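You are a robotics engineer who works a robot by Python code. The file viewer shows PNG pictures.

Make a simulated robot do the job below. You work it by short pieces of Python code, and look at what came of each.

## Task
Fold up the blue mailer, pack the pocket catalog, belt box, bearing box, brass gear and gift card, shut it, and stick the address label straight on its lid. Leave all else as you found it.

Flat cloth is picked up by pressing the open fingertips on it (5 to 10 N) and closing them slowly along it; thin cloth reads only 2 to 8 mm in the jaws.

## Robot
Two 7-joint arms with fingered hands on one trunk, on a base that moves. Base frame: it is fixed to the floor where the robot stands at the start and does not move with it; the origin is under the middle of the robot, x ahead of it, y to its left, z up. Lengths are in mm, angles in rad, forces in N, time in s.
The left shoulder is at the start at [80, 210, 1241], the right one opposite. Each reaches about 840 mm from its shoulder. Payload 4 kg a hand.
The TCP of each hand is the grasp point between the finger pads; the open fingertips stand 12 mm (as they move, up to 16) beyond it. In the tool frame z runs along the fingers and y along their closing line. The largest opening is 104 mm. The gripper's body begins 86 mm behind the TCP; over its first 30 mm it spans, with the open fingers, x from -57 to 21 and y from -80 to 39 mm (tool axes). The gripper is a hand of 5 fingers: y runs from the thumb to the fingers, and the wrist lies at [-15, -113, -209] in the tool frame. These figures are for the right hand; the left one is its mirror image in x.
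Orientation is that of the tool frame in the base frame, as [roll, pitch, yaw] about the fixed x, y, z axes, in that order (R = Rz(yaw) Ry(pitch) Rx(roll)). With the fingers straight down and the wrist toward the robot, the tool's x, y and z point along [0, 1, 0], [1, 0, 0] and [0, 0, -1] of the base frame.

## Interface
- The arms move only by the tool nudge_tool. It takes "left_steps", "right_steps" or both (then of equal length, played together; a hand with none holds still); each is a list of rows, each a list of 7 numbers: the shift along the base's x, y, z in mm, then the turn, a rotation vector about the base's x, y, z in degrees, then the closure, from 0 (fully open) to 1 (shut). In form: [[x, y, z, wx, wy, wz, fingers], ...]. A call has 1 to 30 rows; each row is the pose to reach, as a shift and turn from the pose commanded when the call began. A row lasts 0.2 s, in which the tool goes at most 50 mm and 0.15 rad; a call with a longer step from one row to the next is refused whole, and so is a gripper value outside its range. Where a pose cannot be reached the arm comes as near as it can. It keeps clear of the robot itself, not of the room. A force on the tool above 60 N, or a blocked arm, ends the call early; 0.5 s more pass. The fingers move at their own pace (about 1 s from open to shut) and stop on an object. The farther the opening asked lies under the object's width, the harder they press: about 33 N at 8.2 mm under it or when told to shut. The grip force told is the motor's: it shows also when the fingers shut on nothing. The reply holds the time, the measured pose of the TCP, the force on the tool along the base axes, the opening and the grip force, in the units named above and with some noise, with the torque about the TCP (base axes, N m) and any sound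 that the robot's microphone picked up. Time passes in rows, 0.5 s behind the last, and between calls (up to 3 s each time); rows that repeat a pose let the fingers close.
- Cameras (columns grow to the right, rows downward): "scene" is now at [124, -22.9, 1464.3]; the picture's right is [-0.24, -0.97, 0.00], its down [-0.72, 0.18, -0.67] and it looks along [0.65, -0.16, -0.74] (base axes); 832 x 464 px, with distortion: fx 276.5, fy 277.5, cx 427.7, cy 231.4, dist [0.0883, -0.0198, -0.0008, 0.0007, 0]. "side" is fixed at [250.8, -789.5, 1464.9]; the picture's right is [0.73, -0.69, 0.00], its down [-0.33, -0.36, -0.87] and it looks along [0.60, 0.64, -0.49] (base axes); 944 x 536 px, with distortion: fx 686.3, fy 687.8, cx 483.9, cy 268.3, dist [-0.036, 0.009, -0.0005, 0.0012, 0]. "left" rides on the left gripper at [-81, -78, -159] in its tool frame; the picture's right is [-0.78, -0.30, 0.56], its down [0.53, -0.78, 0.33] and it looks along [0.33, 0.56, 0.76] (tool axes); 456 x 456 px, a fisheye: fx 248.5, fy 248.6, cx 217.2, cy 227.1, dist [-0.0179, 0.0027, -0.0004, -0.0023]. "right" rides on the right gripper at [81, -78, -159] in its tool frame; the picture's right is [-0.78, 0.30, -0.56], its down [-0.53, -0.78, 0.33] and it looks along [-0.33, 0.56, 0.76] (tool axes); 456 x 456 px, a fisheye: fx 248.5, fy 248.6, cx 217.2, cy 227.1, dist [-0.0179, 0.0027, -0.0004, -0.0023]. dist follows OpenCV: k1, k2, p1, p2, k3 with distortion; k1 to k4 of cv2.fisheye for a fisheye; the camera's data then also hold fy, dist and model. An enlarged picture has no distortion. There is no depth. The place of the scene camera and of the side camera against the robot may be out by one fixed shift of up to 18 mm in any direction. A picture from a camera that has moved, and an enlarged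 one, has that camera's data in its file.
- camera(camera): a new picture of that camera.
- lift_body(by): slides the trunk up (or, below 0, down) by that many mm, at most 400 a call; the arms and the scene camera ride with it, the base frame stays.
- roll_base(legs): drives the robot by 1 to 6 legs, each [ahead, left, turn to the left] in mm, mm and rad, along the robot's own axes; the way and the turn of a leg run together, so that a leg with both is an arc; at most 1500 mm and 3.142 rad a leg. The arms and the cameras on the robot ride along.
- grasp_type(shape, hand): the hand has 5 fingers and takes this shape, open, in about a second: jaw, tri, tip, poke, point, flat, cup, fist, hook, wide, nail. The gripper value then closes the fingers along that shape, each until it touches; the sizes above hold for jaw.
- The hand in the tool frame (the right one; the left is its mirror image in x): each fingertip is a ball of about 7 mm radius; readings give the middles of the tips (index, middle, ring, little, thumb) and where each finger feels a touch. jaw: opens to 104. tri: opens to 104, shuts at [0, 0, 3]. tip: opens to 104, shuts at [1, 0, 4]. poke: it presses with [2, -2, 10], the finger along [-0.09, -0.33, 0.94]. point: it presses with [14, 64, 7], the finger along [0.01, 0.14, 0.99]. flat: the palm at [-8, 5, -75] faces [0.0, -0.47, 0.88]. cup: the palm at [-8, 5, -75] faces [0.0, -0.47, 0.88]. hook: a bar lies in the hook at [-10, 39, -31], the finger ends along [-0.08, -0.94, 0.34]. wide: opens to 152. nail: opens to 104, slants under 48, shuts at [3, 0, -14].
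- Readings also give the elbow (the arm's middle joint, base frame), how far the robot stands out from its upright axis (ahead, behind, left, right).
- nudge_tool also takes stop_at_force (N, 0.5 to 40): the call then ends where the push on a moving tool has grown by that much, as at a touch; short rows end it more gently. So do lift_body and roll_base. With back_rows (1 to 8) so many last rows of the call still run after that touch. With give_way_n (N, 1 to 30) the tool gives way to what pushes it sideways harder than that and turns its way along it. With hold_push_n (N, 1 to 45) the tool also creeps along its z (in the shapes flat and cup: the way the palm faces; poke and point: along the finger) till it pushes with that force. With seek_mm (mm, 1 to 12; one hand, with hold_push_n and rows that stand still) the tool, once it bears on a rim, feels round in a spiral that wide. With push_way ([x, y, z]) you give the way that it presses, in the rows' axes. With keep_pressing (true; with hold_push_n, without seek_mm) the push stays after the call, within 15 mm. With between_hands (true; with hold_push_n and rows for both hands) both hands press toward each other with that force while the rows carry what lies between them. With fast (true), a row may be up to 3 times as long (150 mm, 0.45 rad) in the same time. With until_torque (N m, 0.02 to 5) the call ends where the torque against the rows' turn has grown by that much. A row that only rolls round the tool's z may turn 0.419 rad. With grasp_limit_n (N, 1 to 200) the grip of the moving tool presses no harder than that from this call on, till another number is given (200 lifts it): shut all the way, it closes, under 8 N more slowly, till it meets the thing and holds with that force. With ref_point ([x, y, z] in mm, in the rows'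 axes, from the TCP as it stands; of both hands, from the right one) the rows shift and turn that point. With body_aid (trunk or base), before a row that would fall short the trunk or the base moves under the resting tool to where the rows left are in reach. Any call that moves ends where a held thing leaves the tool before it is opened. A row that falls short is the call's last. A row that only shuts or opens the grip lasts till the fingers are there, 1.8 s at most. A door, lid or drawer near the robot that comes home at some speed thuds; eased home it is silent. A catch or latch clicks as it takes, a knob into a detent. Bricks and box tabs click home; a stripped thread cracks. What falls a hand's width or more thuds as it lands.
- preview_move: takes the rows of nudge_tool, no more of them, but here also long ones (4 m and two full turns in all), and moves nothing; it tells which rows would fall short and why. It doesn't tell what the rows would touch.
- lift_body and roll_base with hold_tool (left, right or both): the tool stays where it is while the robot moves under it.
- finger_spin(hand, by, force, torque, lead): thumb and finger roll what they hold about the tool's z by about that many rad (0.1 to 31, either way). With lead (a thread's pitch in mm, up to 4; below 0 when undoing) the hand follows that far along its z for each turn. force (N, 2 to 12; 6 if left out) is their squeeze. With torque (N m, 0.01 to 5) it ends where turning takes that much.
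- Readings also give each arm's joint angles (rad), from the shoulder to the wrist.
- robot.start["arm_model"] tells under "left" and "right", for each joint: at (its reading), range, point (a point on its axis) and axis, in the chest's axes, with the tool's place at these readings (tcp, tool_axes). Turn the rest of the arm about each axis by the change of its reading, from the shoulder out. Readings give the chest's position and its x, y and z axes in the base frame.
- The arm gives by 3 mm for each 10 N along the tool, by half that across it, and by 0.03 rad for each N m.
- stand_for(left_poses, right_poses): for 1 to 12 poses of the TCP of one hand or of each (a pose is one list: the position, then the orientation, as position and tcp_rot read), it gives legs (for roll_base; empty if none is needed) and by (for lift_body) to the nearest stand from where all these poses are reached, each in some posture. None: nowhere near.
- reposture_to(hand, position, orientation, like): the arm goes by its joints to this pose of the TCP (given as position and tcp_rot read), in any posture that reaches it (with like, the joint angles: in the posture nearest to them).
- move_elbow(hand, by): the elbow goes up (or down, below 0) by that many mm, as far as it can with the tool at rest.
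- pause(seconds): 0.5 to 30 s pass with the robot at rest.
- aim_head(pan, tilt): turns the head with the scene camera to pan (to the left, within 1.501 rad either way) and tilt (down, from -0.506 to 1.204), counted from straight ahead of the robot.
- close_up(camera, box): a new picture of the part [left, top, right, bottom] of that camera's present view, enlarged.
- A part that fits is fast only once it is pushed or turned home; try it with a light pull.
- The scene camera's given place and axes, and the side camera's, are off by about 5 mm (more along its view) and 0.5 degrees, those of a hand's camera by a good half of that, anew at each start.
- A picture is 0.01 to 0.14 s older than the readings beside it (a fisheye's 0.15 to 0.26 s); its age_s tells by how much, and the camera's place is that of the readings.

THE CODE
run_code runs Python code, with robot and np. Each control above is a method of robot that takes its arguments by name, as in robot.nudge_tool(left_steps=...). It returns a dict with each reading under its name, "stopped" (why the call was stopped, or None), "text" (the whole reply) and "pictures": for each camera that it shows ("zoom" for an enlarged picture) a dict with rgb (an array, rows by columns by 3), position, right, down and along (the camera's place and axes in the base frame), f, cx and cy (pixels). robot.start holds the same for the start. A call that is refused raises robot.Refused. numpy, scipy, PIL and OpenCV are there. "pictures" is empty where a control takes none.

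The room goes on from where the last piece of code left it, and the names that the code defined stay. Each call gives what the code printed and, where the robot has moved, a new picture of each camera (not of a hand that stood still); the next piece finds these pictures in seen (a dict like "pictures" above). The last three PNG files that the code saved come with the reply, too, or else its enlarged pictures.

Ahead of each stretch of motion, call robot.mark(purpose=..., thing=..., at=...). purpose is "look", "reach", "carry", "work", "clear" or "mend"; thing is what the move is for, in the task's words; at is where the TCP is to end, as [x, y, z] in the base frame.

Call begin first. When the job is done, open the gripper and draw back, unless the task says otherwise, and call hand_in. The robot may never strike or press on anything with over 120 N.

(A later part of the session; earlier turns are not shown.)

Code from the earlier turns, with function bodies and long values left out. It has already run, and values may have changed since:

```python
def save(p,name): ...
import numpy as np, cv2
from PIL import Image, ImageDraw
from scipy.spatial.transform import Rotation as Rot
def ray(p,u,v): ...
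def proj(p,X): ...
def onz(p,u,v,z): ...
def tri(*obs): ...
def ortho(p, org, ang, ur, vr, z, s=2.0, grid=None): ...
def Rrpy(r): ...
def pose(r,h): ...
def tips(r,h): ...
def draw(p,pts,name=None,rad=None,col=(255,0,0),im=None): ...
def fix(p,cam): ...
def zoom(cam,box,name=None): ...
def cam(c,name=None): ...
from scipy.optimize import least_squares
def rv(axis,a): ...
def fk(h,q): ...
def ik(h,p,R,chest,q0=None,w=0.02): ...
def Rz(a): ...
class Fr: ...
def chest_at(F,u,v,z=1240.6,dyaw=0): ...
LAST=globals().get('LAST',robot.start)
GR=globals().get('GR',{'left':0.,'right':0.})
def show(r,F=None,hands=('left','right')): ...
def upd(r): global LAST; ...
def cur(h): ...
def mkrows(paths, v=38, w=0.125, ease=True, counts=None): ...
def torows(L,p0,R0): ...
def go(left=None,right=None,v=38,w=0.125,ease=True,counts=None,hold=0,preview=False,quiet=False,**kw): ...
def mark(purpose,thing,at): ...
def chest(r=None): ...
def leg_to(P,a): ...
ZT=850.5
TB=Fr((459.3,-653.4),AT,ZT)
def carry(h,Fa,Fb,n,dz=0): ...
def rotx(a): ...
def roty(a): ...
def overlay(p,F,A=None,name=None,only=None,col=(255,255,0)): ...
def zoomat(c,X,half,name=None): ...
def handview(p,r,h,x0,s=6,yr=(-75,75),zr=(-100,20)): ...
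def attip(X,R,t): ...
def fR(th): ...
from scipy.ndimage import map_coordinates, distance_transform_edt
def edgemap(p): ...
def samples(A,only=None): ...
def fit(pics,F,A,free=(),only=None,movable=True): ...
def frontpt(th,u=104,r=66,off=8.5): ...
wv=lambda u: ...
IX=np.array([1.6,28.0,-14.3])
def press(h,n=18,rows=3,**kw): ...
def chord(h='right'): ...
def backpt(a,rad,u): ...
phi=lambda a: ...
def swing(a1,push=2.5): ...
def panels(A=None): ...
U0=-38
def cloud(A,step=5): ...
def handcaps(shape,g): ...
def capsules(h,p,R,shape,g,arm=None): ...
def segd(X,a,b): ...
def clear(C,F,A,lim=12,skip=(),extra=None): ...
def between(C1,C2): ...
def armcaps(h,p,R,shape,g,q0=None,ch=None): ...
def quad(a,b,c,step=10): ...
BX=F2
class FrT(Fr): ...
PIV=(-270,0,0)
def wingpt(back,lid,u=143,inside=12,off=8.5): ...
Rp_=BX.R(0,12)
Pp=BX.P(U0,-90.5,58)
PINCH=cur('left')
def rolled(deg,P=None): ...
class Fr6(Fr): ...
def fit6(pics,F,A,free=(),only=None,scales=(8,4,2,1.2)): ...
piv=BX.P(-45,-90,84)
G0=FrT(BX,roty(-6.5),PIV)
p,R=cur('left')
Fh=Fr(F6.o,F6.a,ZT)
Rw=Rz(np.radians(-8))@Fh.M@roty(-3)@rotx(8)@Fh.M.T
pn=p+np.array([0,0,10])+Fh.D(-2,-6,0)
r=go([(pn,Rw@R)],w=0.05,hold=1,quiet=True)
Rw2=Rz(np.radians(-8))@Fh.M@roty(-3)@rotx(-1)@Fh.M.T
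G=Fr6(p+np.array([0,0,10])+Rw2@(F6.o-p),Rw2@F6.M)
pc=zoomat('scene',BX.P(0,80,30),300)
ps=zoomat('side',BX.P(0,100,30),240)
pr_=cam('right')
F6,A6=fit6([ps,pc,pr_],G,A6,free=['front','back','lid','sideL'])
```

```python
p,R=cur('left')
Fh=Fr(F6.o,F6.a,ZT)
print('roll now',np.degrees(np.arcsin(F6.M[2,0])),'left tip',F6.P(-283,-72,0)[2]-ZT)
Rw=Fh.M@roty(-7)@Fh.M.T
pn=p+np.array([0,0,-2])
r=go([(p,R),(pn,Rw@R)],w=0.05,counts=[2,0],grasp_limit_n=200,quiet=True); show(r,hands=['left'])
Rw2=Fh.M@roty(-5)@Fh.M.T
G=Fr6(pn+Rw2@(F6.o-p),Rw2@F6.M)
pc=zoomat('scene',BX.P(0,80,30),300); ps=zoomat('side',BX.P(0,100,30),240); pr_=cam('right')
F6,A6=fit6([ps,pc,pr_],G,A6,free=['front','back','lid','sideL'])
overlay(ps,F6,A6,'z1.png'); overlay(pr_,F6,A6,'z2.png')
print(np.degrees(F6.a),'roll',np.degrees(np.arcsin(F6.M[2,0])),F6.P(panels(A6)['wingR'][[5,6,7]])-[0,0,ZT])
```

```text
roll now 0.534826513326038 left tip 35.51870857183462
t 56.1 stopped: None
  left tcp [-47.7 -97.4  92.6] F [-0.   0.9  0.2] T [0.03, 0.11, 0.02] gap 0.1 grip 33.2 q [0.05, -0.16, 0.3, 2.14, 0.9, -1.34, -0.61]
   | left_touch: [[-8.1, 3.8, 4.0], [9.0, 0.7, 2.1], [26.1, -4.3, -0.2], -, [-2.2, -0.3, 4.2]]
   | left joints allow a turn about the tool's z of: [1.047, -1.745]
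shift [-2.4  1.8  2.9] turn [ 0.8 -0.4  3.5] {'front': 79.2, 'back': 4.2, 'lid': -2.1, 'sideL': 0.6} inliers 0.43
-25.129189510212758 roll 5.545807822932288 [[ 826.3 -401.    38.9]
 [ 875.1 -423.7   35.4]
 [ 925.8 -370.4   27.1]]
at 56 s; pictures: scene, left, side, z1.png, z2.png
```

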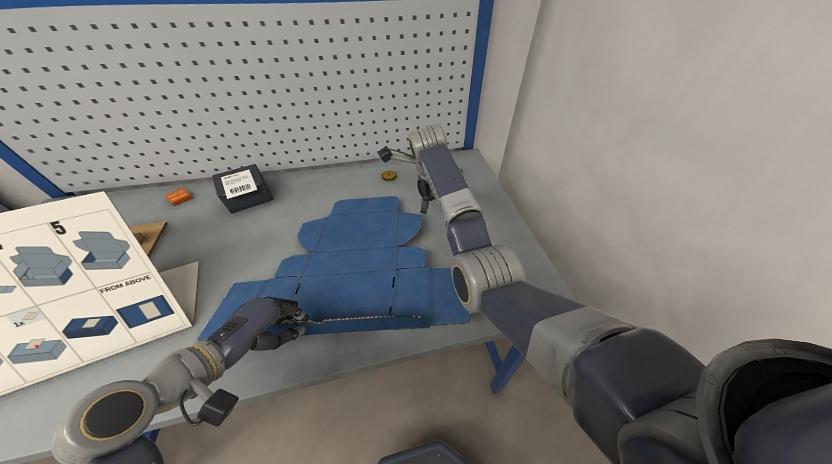

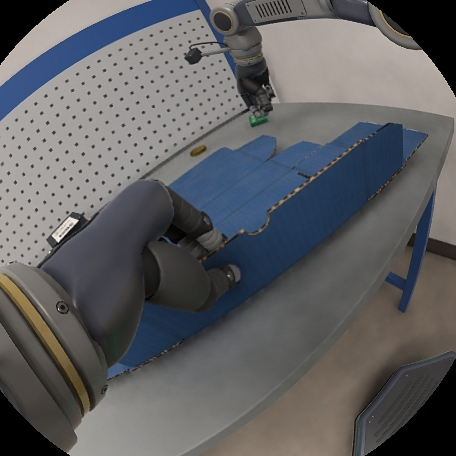

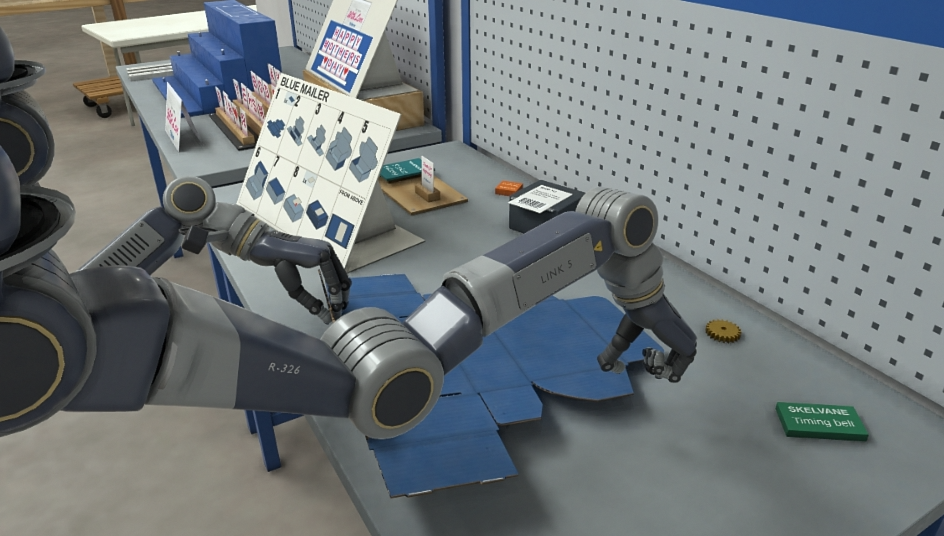

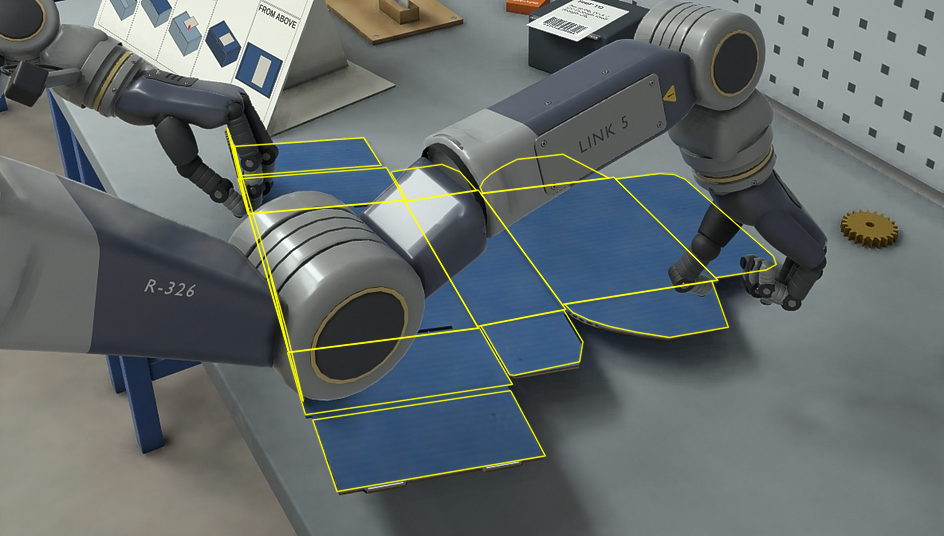

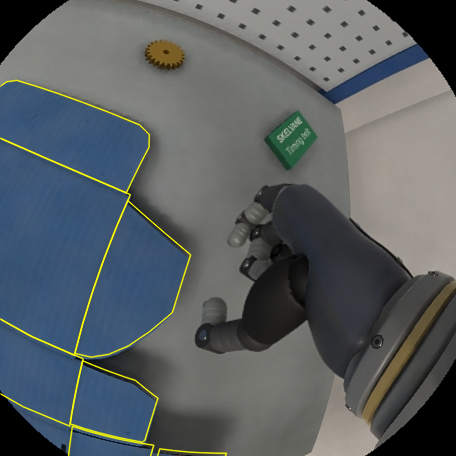

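```python
Fh=Fr(F6.o,F6.a,ZT); W=F6.P(panels(A6)['wingR']); 
def wingedge(W,u): s=(u-110)/70; return W[7]+(W[6]-W[7])*s
UC=146; E=wingedge(W,UC); print(E,Fh.inv(E))
for yaw,ph in[(-5,-25),(-5,-22),(5,-25),(15,-25),(-15,-25)]:
    R=Fh.R(yaw,ph); p=attip(E+Fh.D(2,14,-9),R,IX); q,e,ea,P=ik('right',p,R,chest(),LAST['right_joint angles']); print(yaw,ph,round(e,1),round(ea,1),np.round(q,2).tolist(),np.linalg.norm(P[5]-P[1]).round())
    p2=attip(E+Fh.D(-2,-9,-9),R,IX); print('   ',clear(capsules('right',p2,R,'nail',0.58),F6,A6,6))
```

```text
[ 899.8 -397.8  881.9] [144.1 286.5  31.4]
-5 -25 10.0 3.2 [-0.13, 1.33, 0.08, 0.03, -0.18, -1.13, 0.49] 599.0
    {'thumbtip/wingR': 3, 'indextip/wingR': 0, 'index/wingR': 3, 'curl/wingR': 0}
-5 -22 5.6 1.8 [-0.14, 1.33, 0.07, 0.03, -0.2, -1.1, 0.51] 599.0
    {'thumbtip/wingR': 0, 'thumb/wingR': 5, 'indextip/wingR': 0, 'index/wingR': 3, 'curl/wingR': 1}
5 -25 9.9 3.2 [-0.12, 1.33, 0.1, 0.03, -0.16, -1.11, 0.29] 599.0
    {'thumbtip/wingR': 2, 'indextip/wingR': 0, 'index/wingR': 2, 'curl/wingR': 0}
15 -25 10.5 3.4 [-0.1, 1.34, 0.12, 0.03, -0.14, -1.1, 0.08] 599.0
    {'thumbtip/wingR': 1, 'indextip/wingR': 0, 'index/wingR': 1, 'curl/wingR': 1}
-15 -25 10.7 3.4 [-0.14, 1.33, 0.07, 0.03, -0.2, -1.14, 0.69] 599.0
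    {'thumbtip/wingR': 4, 'indextip/wingR': 0, 'index/wingR': 4, 'curl/wingR': 0}
at 56 s; pictures: none, as the robot has not moved
```

```python
print(TB.inv(F6.o))
dd=TB.D(20,-42,0); p,R=cur('left')
RI=Fh.R(-4,-25); pre=attip(E+dd+Fh.D(2,19,4),RI,IX)
Lp=[(p+dd*0.8,R),(p+dd,R)]; Rp=[(pre+[0,0,22],RI),(pre,RI)]
go(Lp,Rp,preview=True)
mark('reach','blue mailer lid and back wall',pre)
r=go(Lp,Rp,v=[16,14],hold=1)
G=Fr6(F6.o+dd,F6.M)
pc=zoomat('scene',BX.P(0,50,30),300); ps=zoomat('side',BX.P(0,80,30),240); pr_=cam('right')
F6,A6=fit6([ps,pc,pr_],G,A6,free=['front','back','lid','sideL'])
overlay(ps,F6,A6,'z1.png'); z=zoom('right',[120,140,330,380]); overlay(z,F6,A6,'z2.png')
Fh=Fr(F6.o,F6.a,ZT); W=F6.P(panels(A6)['wingR']); E=wingedge(W,UC)
print(np.degrees(F6.a),'roll',np.degrees(np.arcsin(F6.M[2,0])),Fh.inv(E),Fh.inv(tips(r,'right'))[[0,4]])
```

```text
[-546.2  134.7   34.2]
3 rows: every row is in reach
left fingertips at the last pose, as now bent (base frame): [[601.0, -89.0, 942.0], [608.0, -75.0, 938.0], [616.0, -60.0, 935.0], [625.0, -44.0, 942.0], [592.0, -79.0, 939.0]]
right fingertips at the last pose, as now bent (base frame): [[871.0, -420.0, 886.0], [852.0, -421.0, 930.0], [844.0, -435.0, 938.0], [841.0, -446.0, 945.0], [825.0, -395.0, 911.0]]
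t 57.7 stopped: None
  left tcp [ -13.9 -128.6   91.3] F [ 0.2 -1.2 -0.6] T [-0.01, 0.1, 0.03] gap 0.1 grip 33.7 q [0.04, -0.36, 0.25, 2.26, 0.92, -1.24, -0.62]
  right tcp [132.6 251.   33.7] F [-0.8  0.4  0.8] T [-0.01, 0.01, 0.0] gap 44.5 grip 0.1 q [-0.12, 1.16, 0.09, 0.42, -0.16, -1.38, 0.4]
   | left_touch: [[-7.4, 4.0, 4.3], [10.5, -1.2, 2.6], [25.9, -4.3, -0.4], -, [-0.7, 0.0, 3.2]]
   | left joints allow a turn about the tool's z of: [1.047, -1.571]
   | right joints allow a turn about the tool's z of: [0.349, -0.698]
shift [-3.4  1.7 -1.5] turn [ 0.3 -0.   1.1] {'front': 78.9, 'back': 4.1, 'lid': -2.1, 'sideL': 1.0} inliers 0.4
-24.010841982787973 roll 5.483416913232753 [144.2 286.5  29.5] [[158.  300.3  34.1]
 [151.5 249.6  60.2]]
at 58 s; pictures: scene, right, left, side, z1.png, z2.png
```

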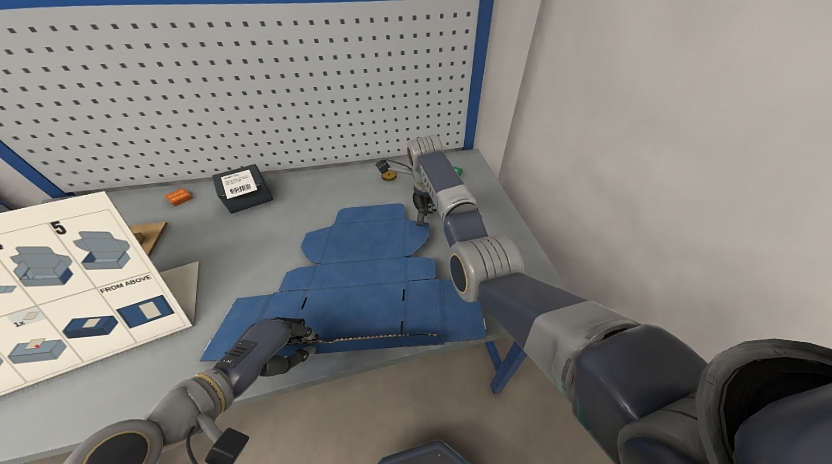

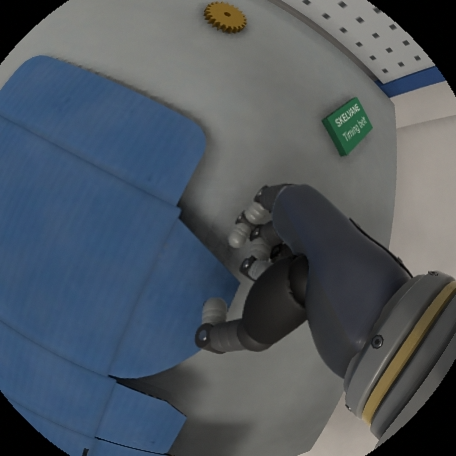

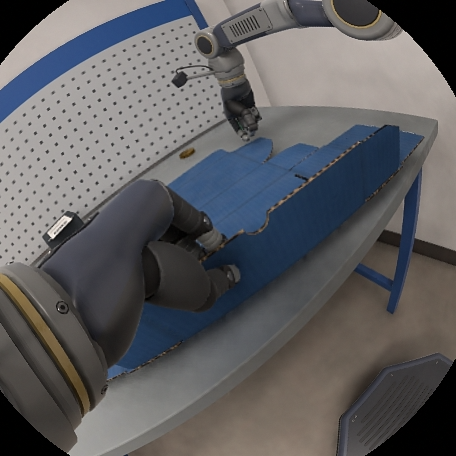

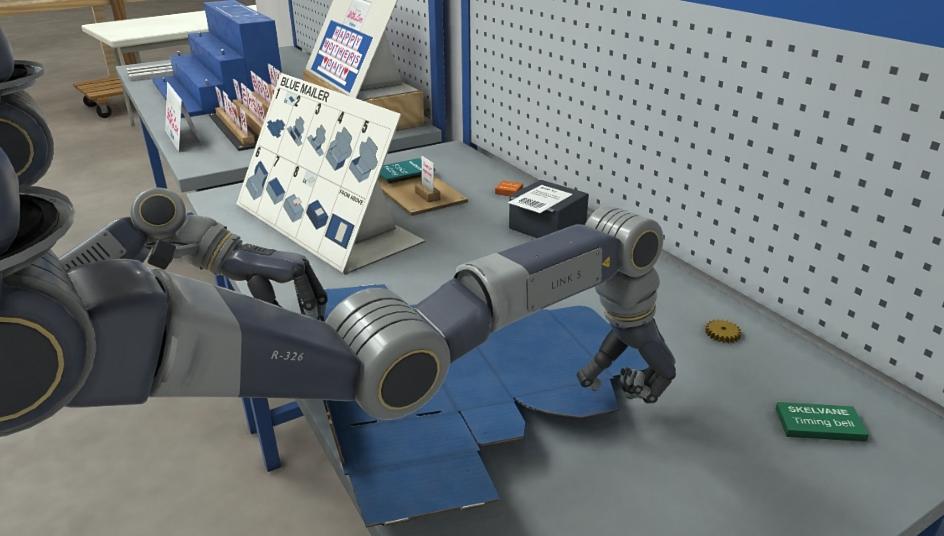

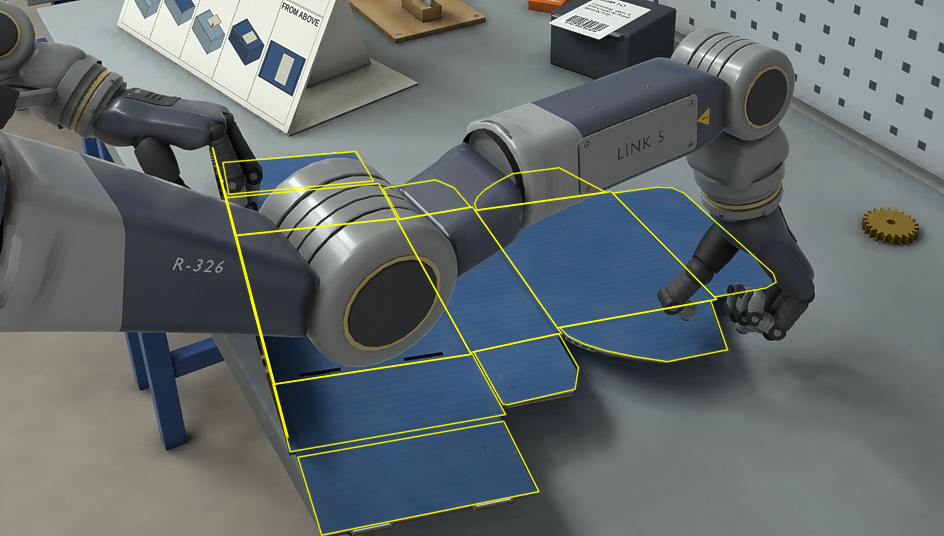

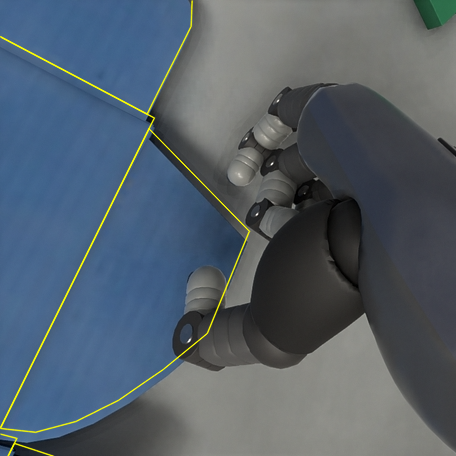

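```python
RI=Fh.R(-4,-25); e=Fh.inv(E)
pts=[(150,298,19),(146,286,18.5),(144,273.5,19),(144,273,32)]
path=[(attip(Fh.P(x),RI,IX),RI) for x in pts]
r=go(None,path,v=9,hold=1)
print(Fh.inv(tips(r,'right'))[[0,4]])
z=zoom('right',[170,170,310,340],'z2.png'); zoomat('side',E,60,'z1.png');
```

```text
t 59.7 stopped: None
  left tcp [ -14.3 -128.6   91.7] F [-0.8 -2.8 -0.9] T [-0.1, 0.01, 0.05] gap 0.1 grip 33.2 q [0.04, -0.36, 0.25, 2.26, 0.91, -1.24, -0.61]
  right tcp [125.5 224.9  32.6] F [ 0.5  1.6 -0.9] T [0.01, -0.02, -0.01] gap 44.9 grip 0.0 q [-0.16, 1.03, 0.09, 0.65, -0.16, -1.48, 0.4]
   | left_touch: [[-6.8, 3.7, 2.9], [10.8, 0.8, 1.7], [26.2, -3.4, -2.0], -, [0.4, -1.4, 3.7]]
   | right_touch: [[1.2, 29.6, -19.2], [-10.7, 24.9, -22.4], -, -, -]
   | right joints allow a turn about the tool's z of: [0.524, -1.047]
[[145.5 276.2  32.4]
 [141.2 224.6  59. ]]
at 60 s; pictures: scene, right, side, z2.png, z1.png
```

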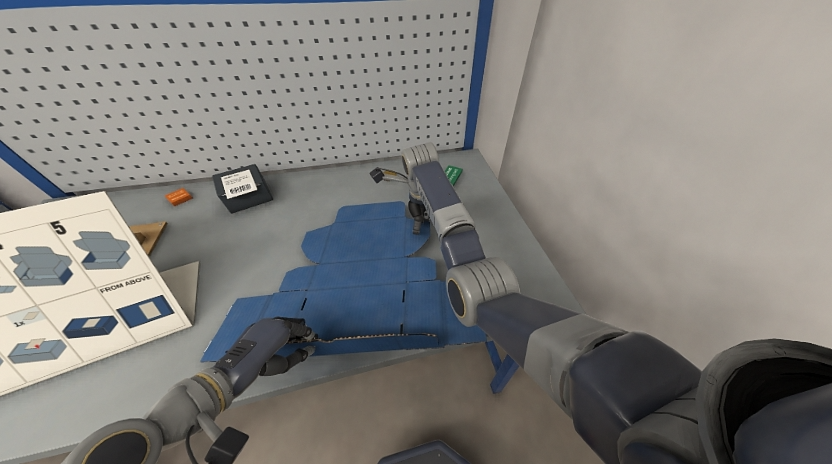

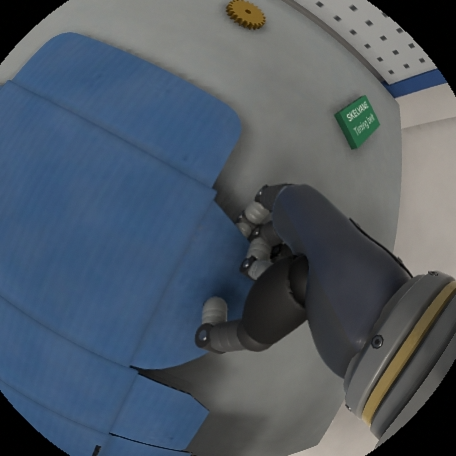

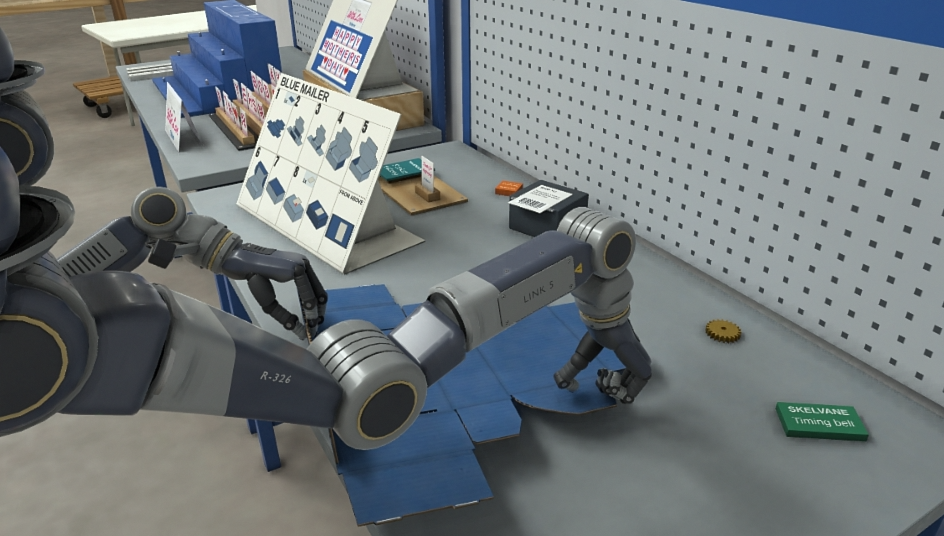

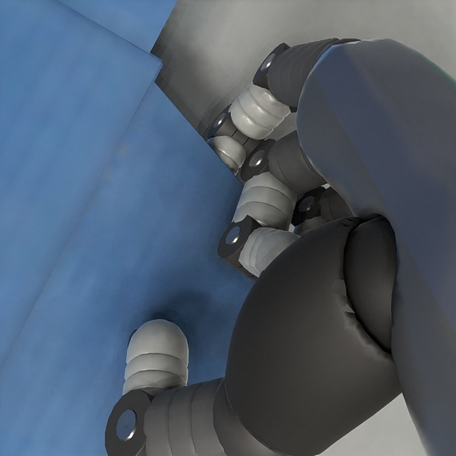

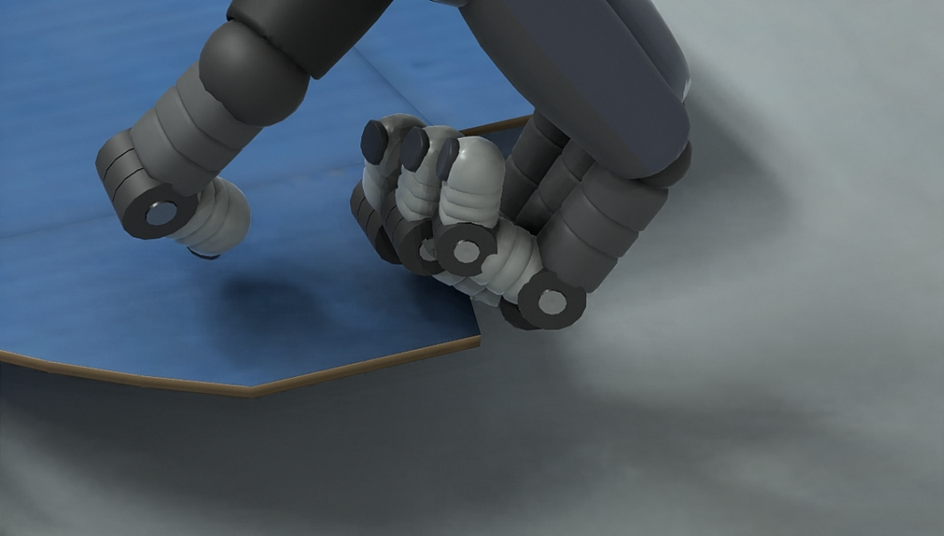

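```python
p,R=cur('right')
mark('mend','blue mailer lid and back wall',p+Fh.D(0,16,34))
r=go(None,[(p+Fh.D(2,10,-5),R),(p+Fh.D(3,21,2),R),(p+Fh.D(3,20,18),R),(p+Fh.D(3,14,36),R)],v=12,quiet=True)
r=upd(robot.grasp_type(shape='jaw',hand='right')); GR['right']=0.; show(r,hands=['right'])
pc=zoomat('scene',BX.P(0,50,30),300); ps=zoomat('side',BX.P(0,80,30),240); pr_=cam('right')
F6,A6=fit6([ps,pc,pr_],F6,A6,free=['front','back','lid','sideL'])
Fh=Fr(F6.o,F6.a,ZT); W=F6.P(panels(A6)['wingR']); E=wingedge(W,UC)
print(np.degrees(F6.a),'roll',np.degrees(np.arcsin(F6.M[2,0])),Fh.inv(E),Fh.inv(tips(r,'right')))
```

```text
t 62.5 stopped: None
  right tcp [126.6 237.   68. ] F [1.1 0.2 0.3] T [0.0, 0.04, -0.03] gap 95.8 grip 0.1 q [-0.15, 1.12, 0.08, 0.6, -0.16, -1.52, 0.38]
   | left_touch: [[-7.7, 3.8, 3.3], [10.8, -0.8, 2.1], [25.7, -4.1, -0.9], -, [0.0, -1.1, 2.8]]
shift [ 0.1 -3.3 -0.2] turn [-0.7  1.  -0.8] {'front': 81.0, 'back': 3.9, 'lid': -1.0, 'sideL': 0.7} inliers 0.42
-24.854584770074553 roll 4.587769423970147 [144.4 286.4  26.3] [[141.  307.5  42.2]
 [156.5 309.4  41.1]
 [172.6 304.4  44.9]
 [189.6 307.3  61.1]
 [139.  207.6  90.9]]
at 64 s; pictures: scene, right, side, 163_zoom.png, 165_zoom.png
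```

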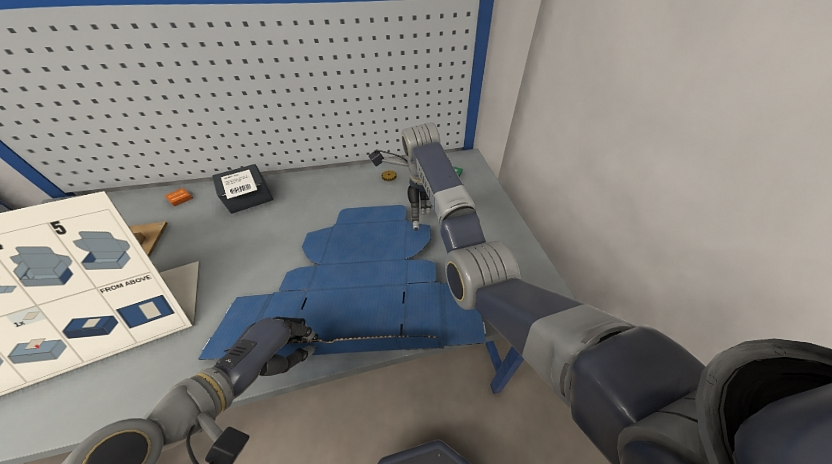

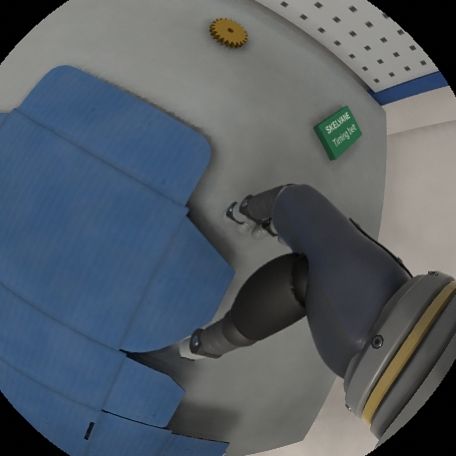

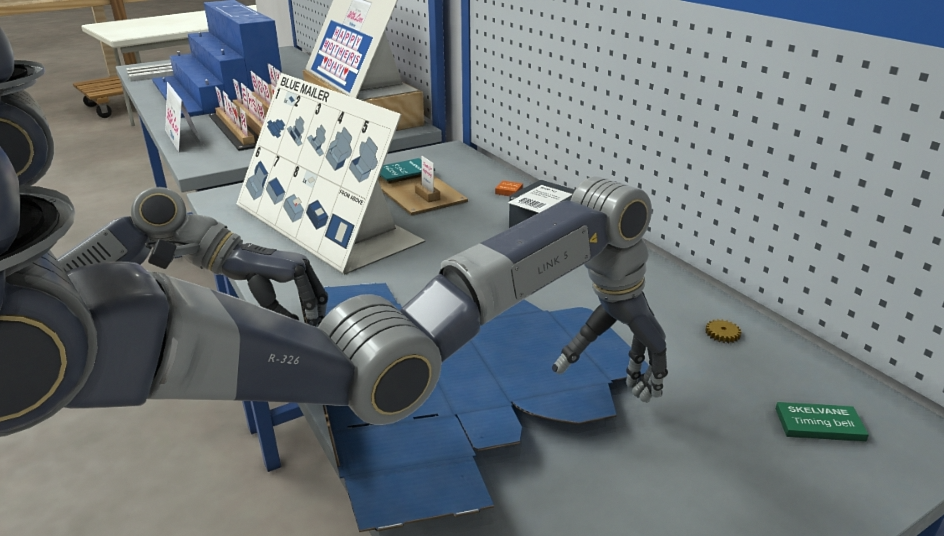

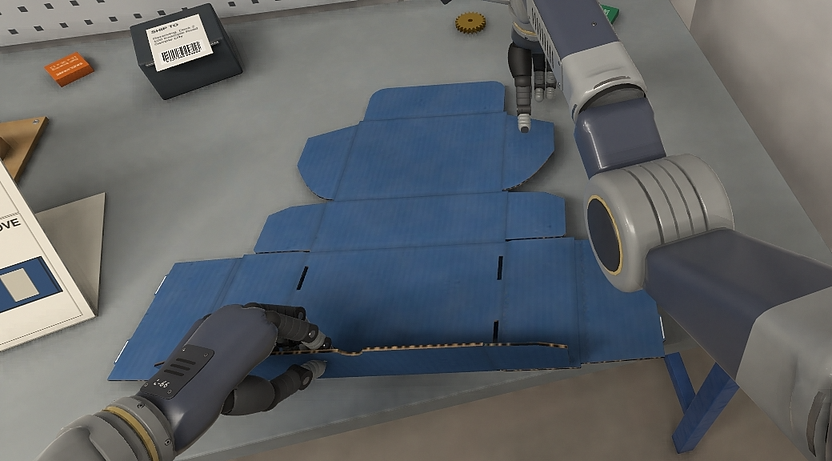

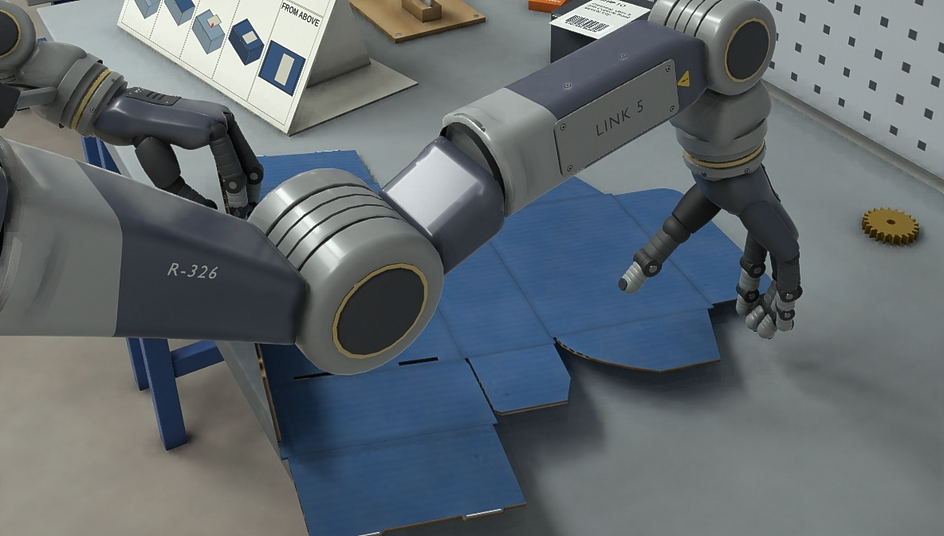

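```python
def jtip(g): return np.array([6,7+52*(1-g),3.8])
RI=Fh.R(-8,-27); G_=0.43
pts=[((143,303,24),0.2),((141,300,11.5),G_),((139,289,11.5),G_),((137,277,13),G_)]
path=[(attip(Fh.P(x),RI,jtip(g)),RI,g) for x,g in pts]
go(None,path,preview=True)
mark('reach','blue mailer lid and back wall',path[-1][0])
r=go(None,path,v=9,counts=[0,2.5,0,0],hold=1)
print(Fh.inv(tips(r,'right')))
z=zoom('right',[170,170,310,340],'z2.png'); zoomat('side',E,60,'z1.png');
```

```text
4 rows: every row is in reach
right fingertips at the last pose, as now bent (base frame): [[867.0, -403.0, 855.0], [858.0, -418.0, 853.0], [851.0, -432.0, 857.0], [848.0, -449.0, 875.0], [776.0, -352.0, 910.0]]
t 68.3 stopped: None
  left tcp [ -14.4 -128.7   91.6] F [-0.3 -1.8 -0.3] T [-0.09, 0.06, 0.04] gap 0.1 grip 32.8 q [0.04, -0.36, 0.25, 2.26, 0.91, -1.24, -0.61]
  right tcp [122.8 221.2  32.6] F [0.5 1.7 0. ] T [-0.01, -0.02, -0.03] gap 60.0 grip 0.0 q [-0.17, 1.07, 0.09, 0.59, -0.17, -1.5, 0.48]
   | left_touch: [[-6.7, 4.3, 2.7], [10.0, 0.5, 2.0], [25.9, -4.5, -0.3], -, [0.0, -0.8, 3.7]]
   | right_touch: [[7.9, 37.8, -9.8], -, -, -, -]
   | right joints allow a turn about the tool's z of: [0.524, -1.047]
[[136.2 279.9  10.8]
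 [152.9 274.5  12.2]
 [168.7 275.2  16.3]
 [182.7 275.   26.3]
 [132.2 211.3  46.2]]
at 68 s; pictures: scene, right, side, z2.png, z1.png
```

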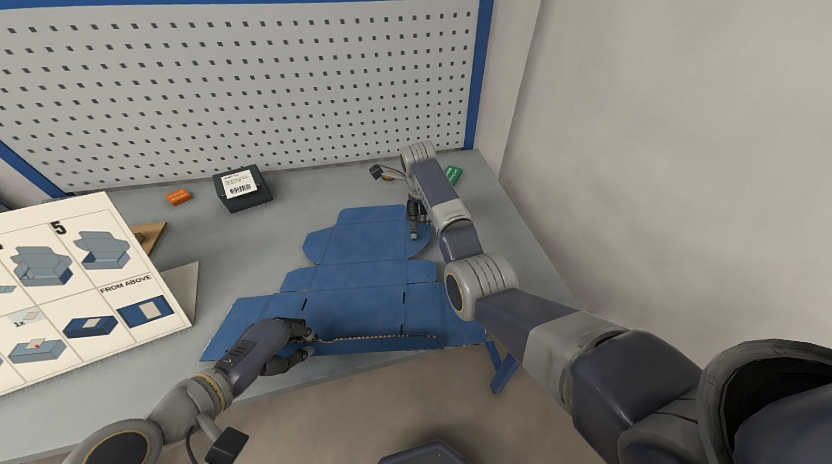

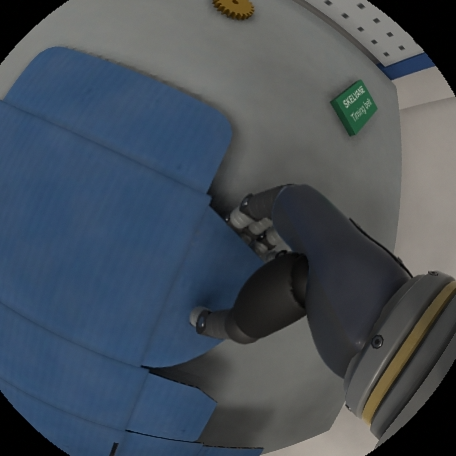

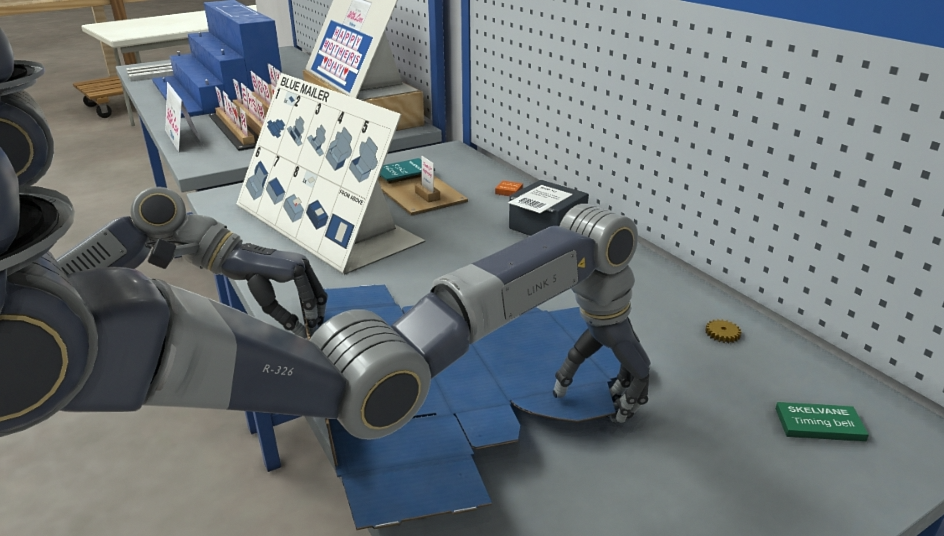

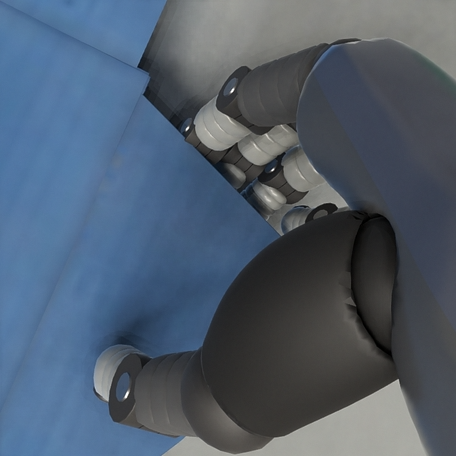

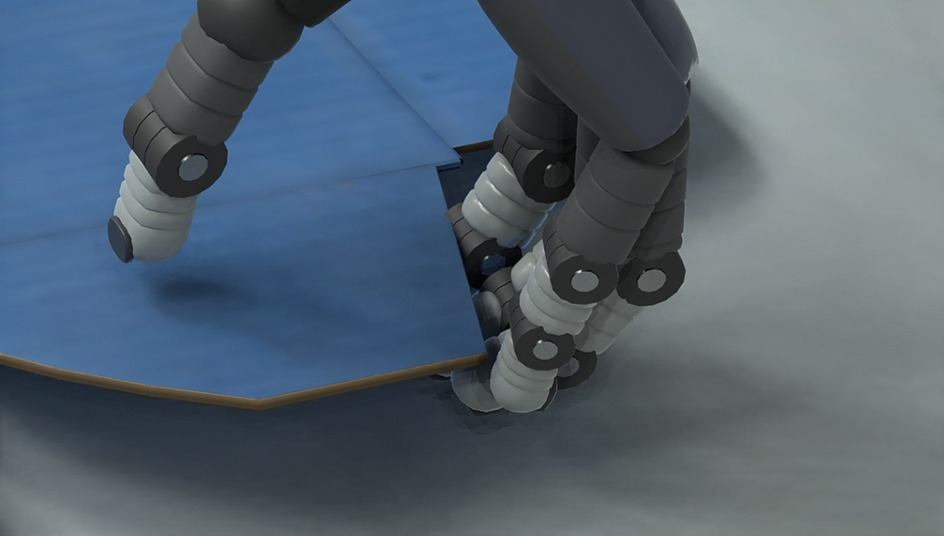

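```python
def mtip(g): return np.array([-11,7+52*(1-g),4.0])
p,R=cur('left'); pr,Rr=cur('right'); m0=pr+Rr@mtip(G_); print(Fh.inv(m0), 'left hinge height',F6.P(-120,-77,0)[2]-ZT)
R1=Fh.R(-13,-27); R2=Fh.R(-17,-26)
Lp=[(p+[0,0,-16],R),(p+[0,0,-28],R)]
Rp=[(attip(m0+Fh.D(0,-3,10),R1,mtip(0.5)),R1,0.5),(attip(m0+Fh.D(-1,-9,24),R2,mtip(0.58)),R2,0.58)]
mark('work','blue mailer lid and back wall',Rp[-1][0])
r=go(Lp,Rp,v=6,hold=1)
print(Fh.inv(tips(r,'right')))
z=zoom('right',[170,170,310,340],'z2.png'); zoomat('side',E+[0,0,20],60,'z1.png');
```

```text
[152.6 275.1  12.5] left hinge height 31.101852945308337
t 70.0 stopped: None
  left tcp [ -13.4 -129.    62.3] F [-0.5 -1.8  0.6] T [-0.05, 0.13, -0.01] gap 0.1 grip 33.1 q [0.04, -0.41, 0.23, 2.19, 0.94, -1.15, -0.7]
  right tcp [119.6 221.5  53. ] F [0.9 1.  0.1] T [-0.01, -0.02, -0.05] gap 44.1 grip 0.0 q [-0.18, 1.07, 0.1, 0.66, -0.2, -1.56, 0.64]
   | left_touch: [[-5.9, 3.8, 2.5], [9.8, 0.0, 2.7], [26.4, -4.6, -1.1], -, [-0.1, -0.9, 3.0]]
   | right_touch: [[8.0, 30.7, -15.9], -, -, -, -]
   | left joints allow a turn about the tool's z of: [1.222, -1.745]
   | right joints allow a turn about the tool's z of: [0.524, -1.396]
[[135.8 272.1  37.3]
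 [151.5 266.9  36.4]
 [167.9 264.9  40.1]
 [184.8 266.4  50.1]
 [126.3 219.6  63.5]]
at 70 s; pictures: scene, right, left, side, z2.png, z1.png
```

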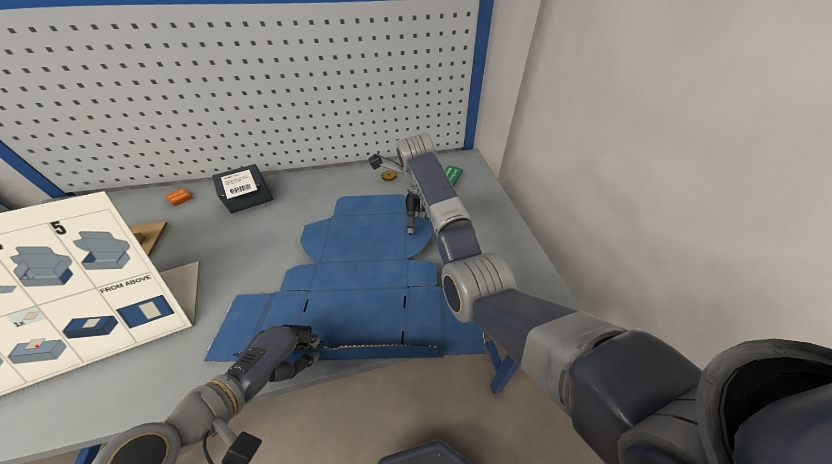

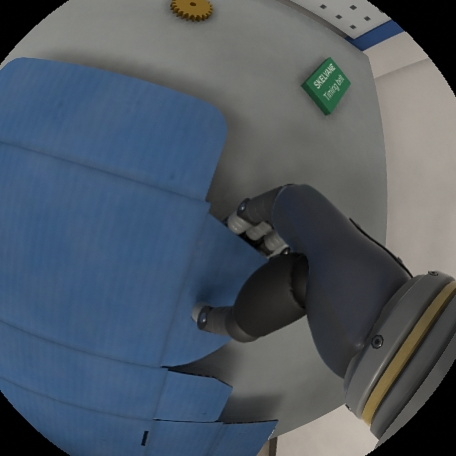

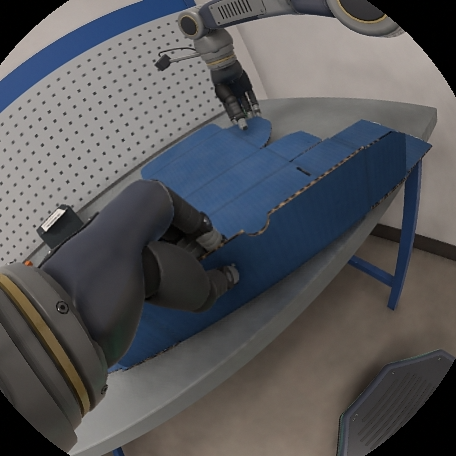

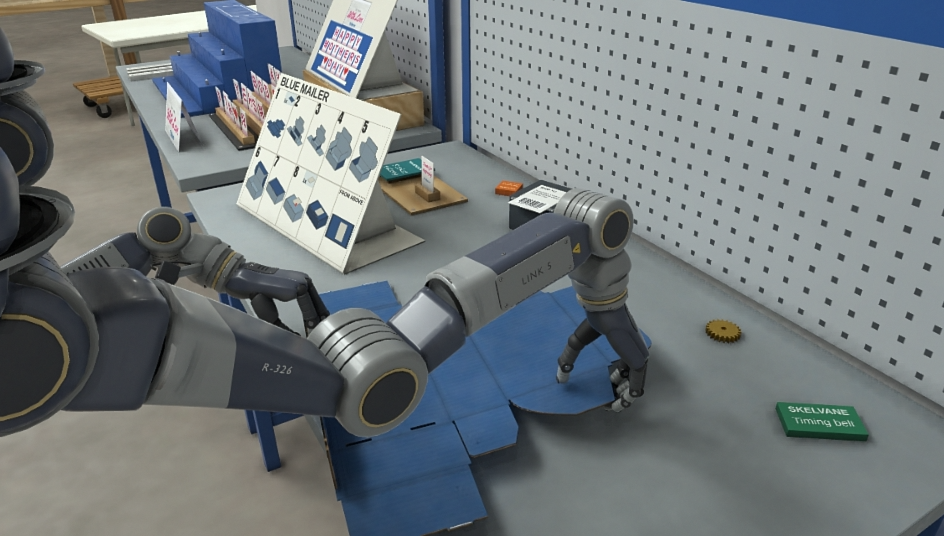

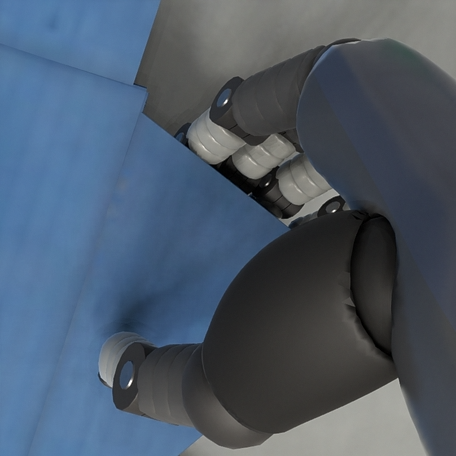

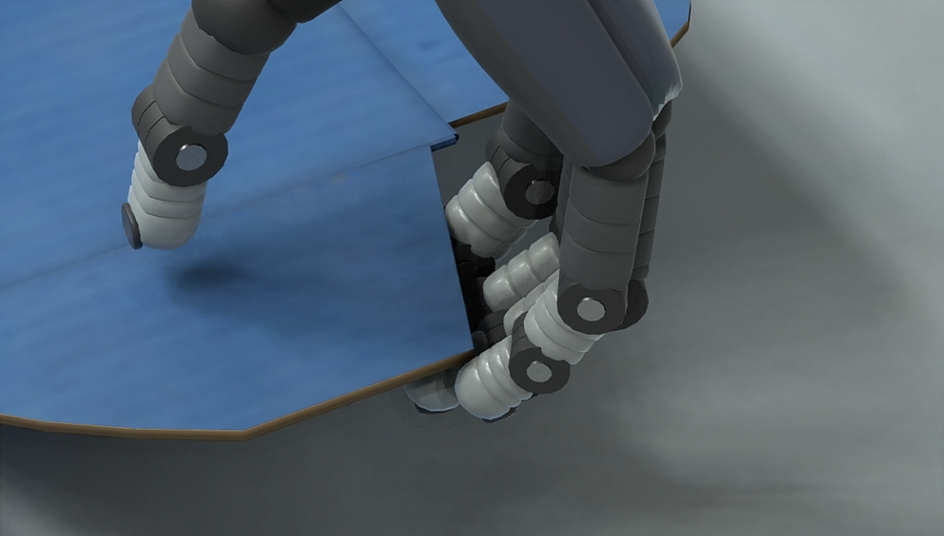

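```python
p,R=cur('left')
Lp=[(p+[0,0,-3],R,0.55),(p+Fh.D(0,-4,28),R,0.45),(p+Fh.D(0,0,55),Fh.R(-15,10),0.4),(Fh.P(-45,-45,116),Fh.R(-40,3),0.35),(Fh.P(-45,-8,100),Fh.R(-58,0),0.3),(Fh.P(-45,-6,45),Fh.R(-60,0),0.3)]
mark('reach','blue mailer floor panel',Fh.P(-45,-6,14))
r=go(Lp,None,v=30,counts=[2,0,0,0,0,0])
pc=zoomat('scene',BX.P(0,50,30),300); ps=zoomat('side',BX.P(0,80,30),240); pr_=cam('right')
F2,A=fit([ps,pc],Fh,{'front':79,'back':12,'lid':3,'wingR':2},free=['front','back','lid','wingR'])
Image.fromarray(np.vstack([overlay(ps,F2,A)[:,:832],overlay(pc,F2,A)])).save('z1.png')
print(TB.inv(F2.o),np.degrees(F2.a),F2.inv(tips(r,'right')))
```

```text
t 74.1 stopped: None
  left tcp [-26.2 -51.6  44.9] F [-1.4 -0.5  0.2] T [0.0, 0.0, -0.01] gap 75.3 grip 0.1 q [-0.03, 0.33, 0.09, 1.72, 0.62, -1.82, -1.11]
  right tcp [119.4 221.3  52.7] F [0.2 0.7 0.2] T [-0.0, -0.01, 0.01] gap 44.0 grip 0.1 q [-0.18, 1.06, 0.1, 0.66, -0.2, -1.56, 0.64]
   | right_touch: [-, -, [-28.1, 25.6, -5.0], -, -]
   | left joints allow a turn about the tool's z of: [2.793, -4.538]
shift [-4.3 -5.7] turn -1.11 {'front': np.float64(82.6), 'back': np.float64(17.4), 'lid': np.float64(-6.9), 'wingR': np.float64(4.2)} inliers 0.46
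[-535.1   87.1    0. ] -25.967526562505125 [[134.4 280.2  36.9]
 [150.2 275.4  36. ]
 [167.7 272.7  39.4]
 [183.5 275.6  49.7]
 [126.1 227.6  63.3]]
at 74 s; pictures: scene, left, side, z1.png
```

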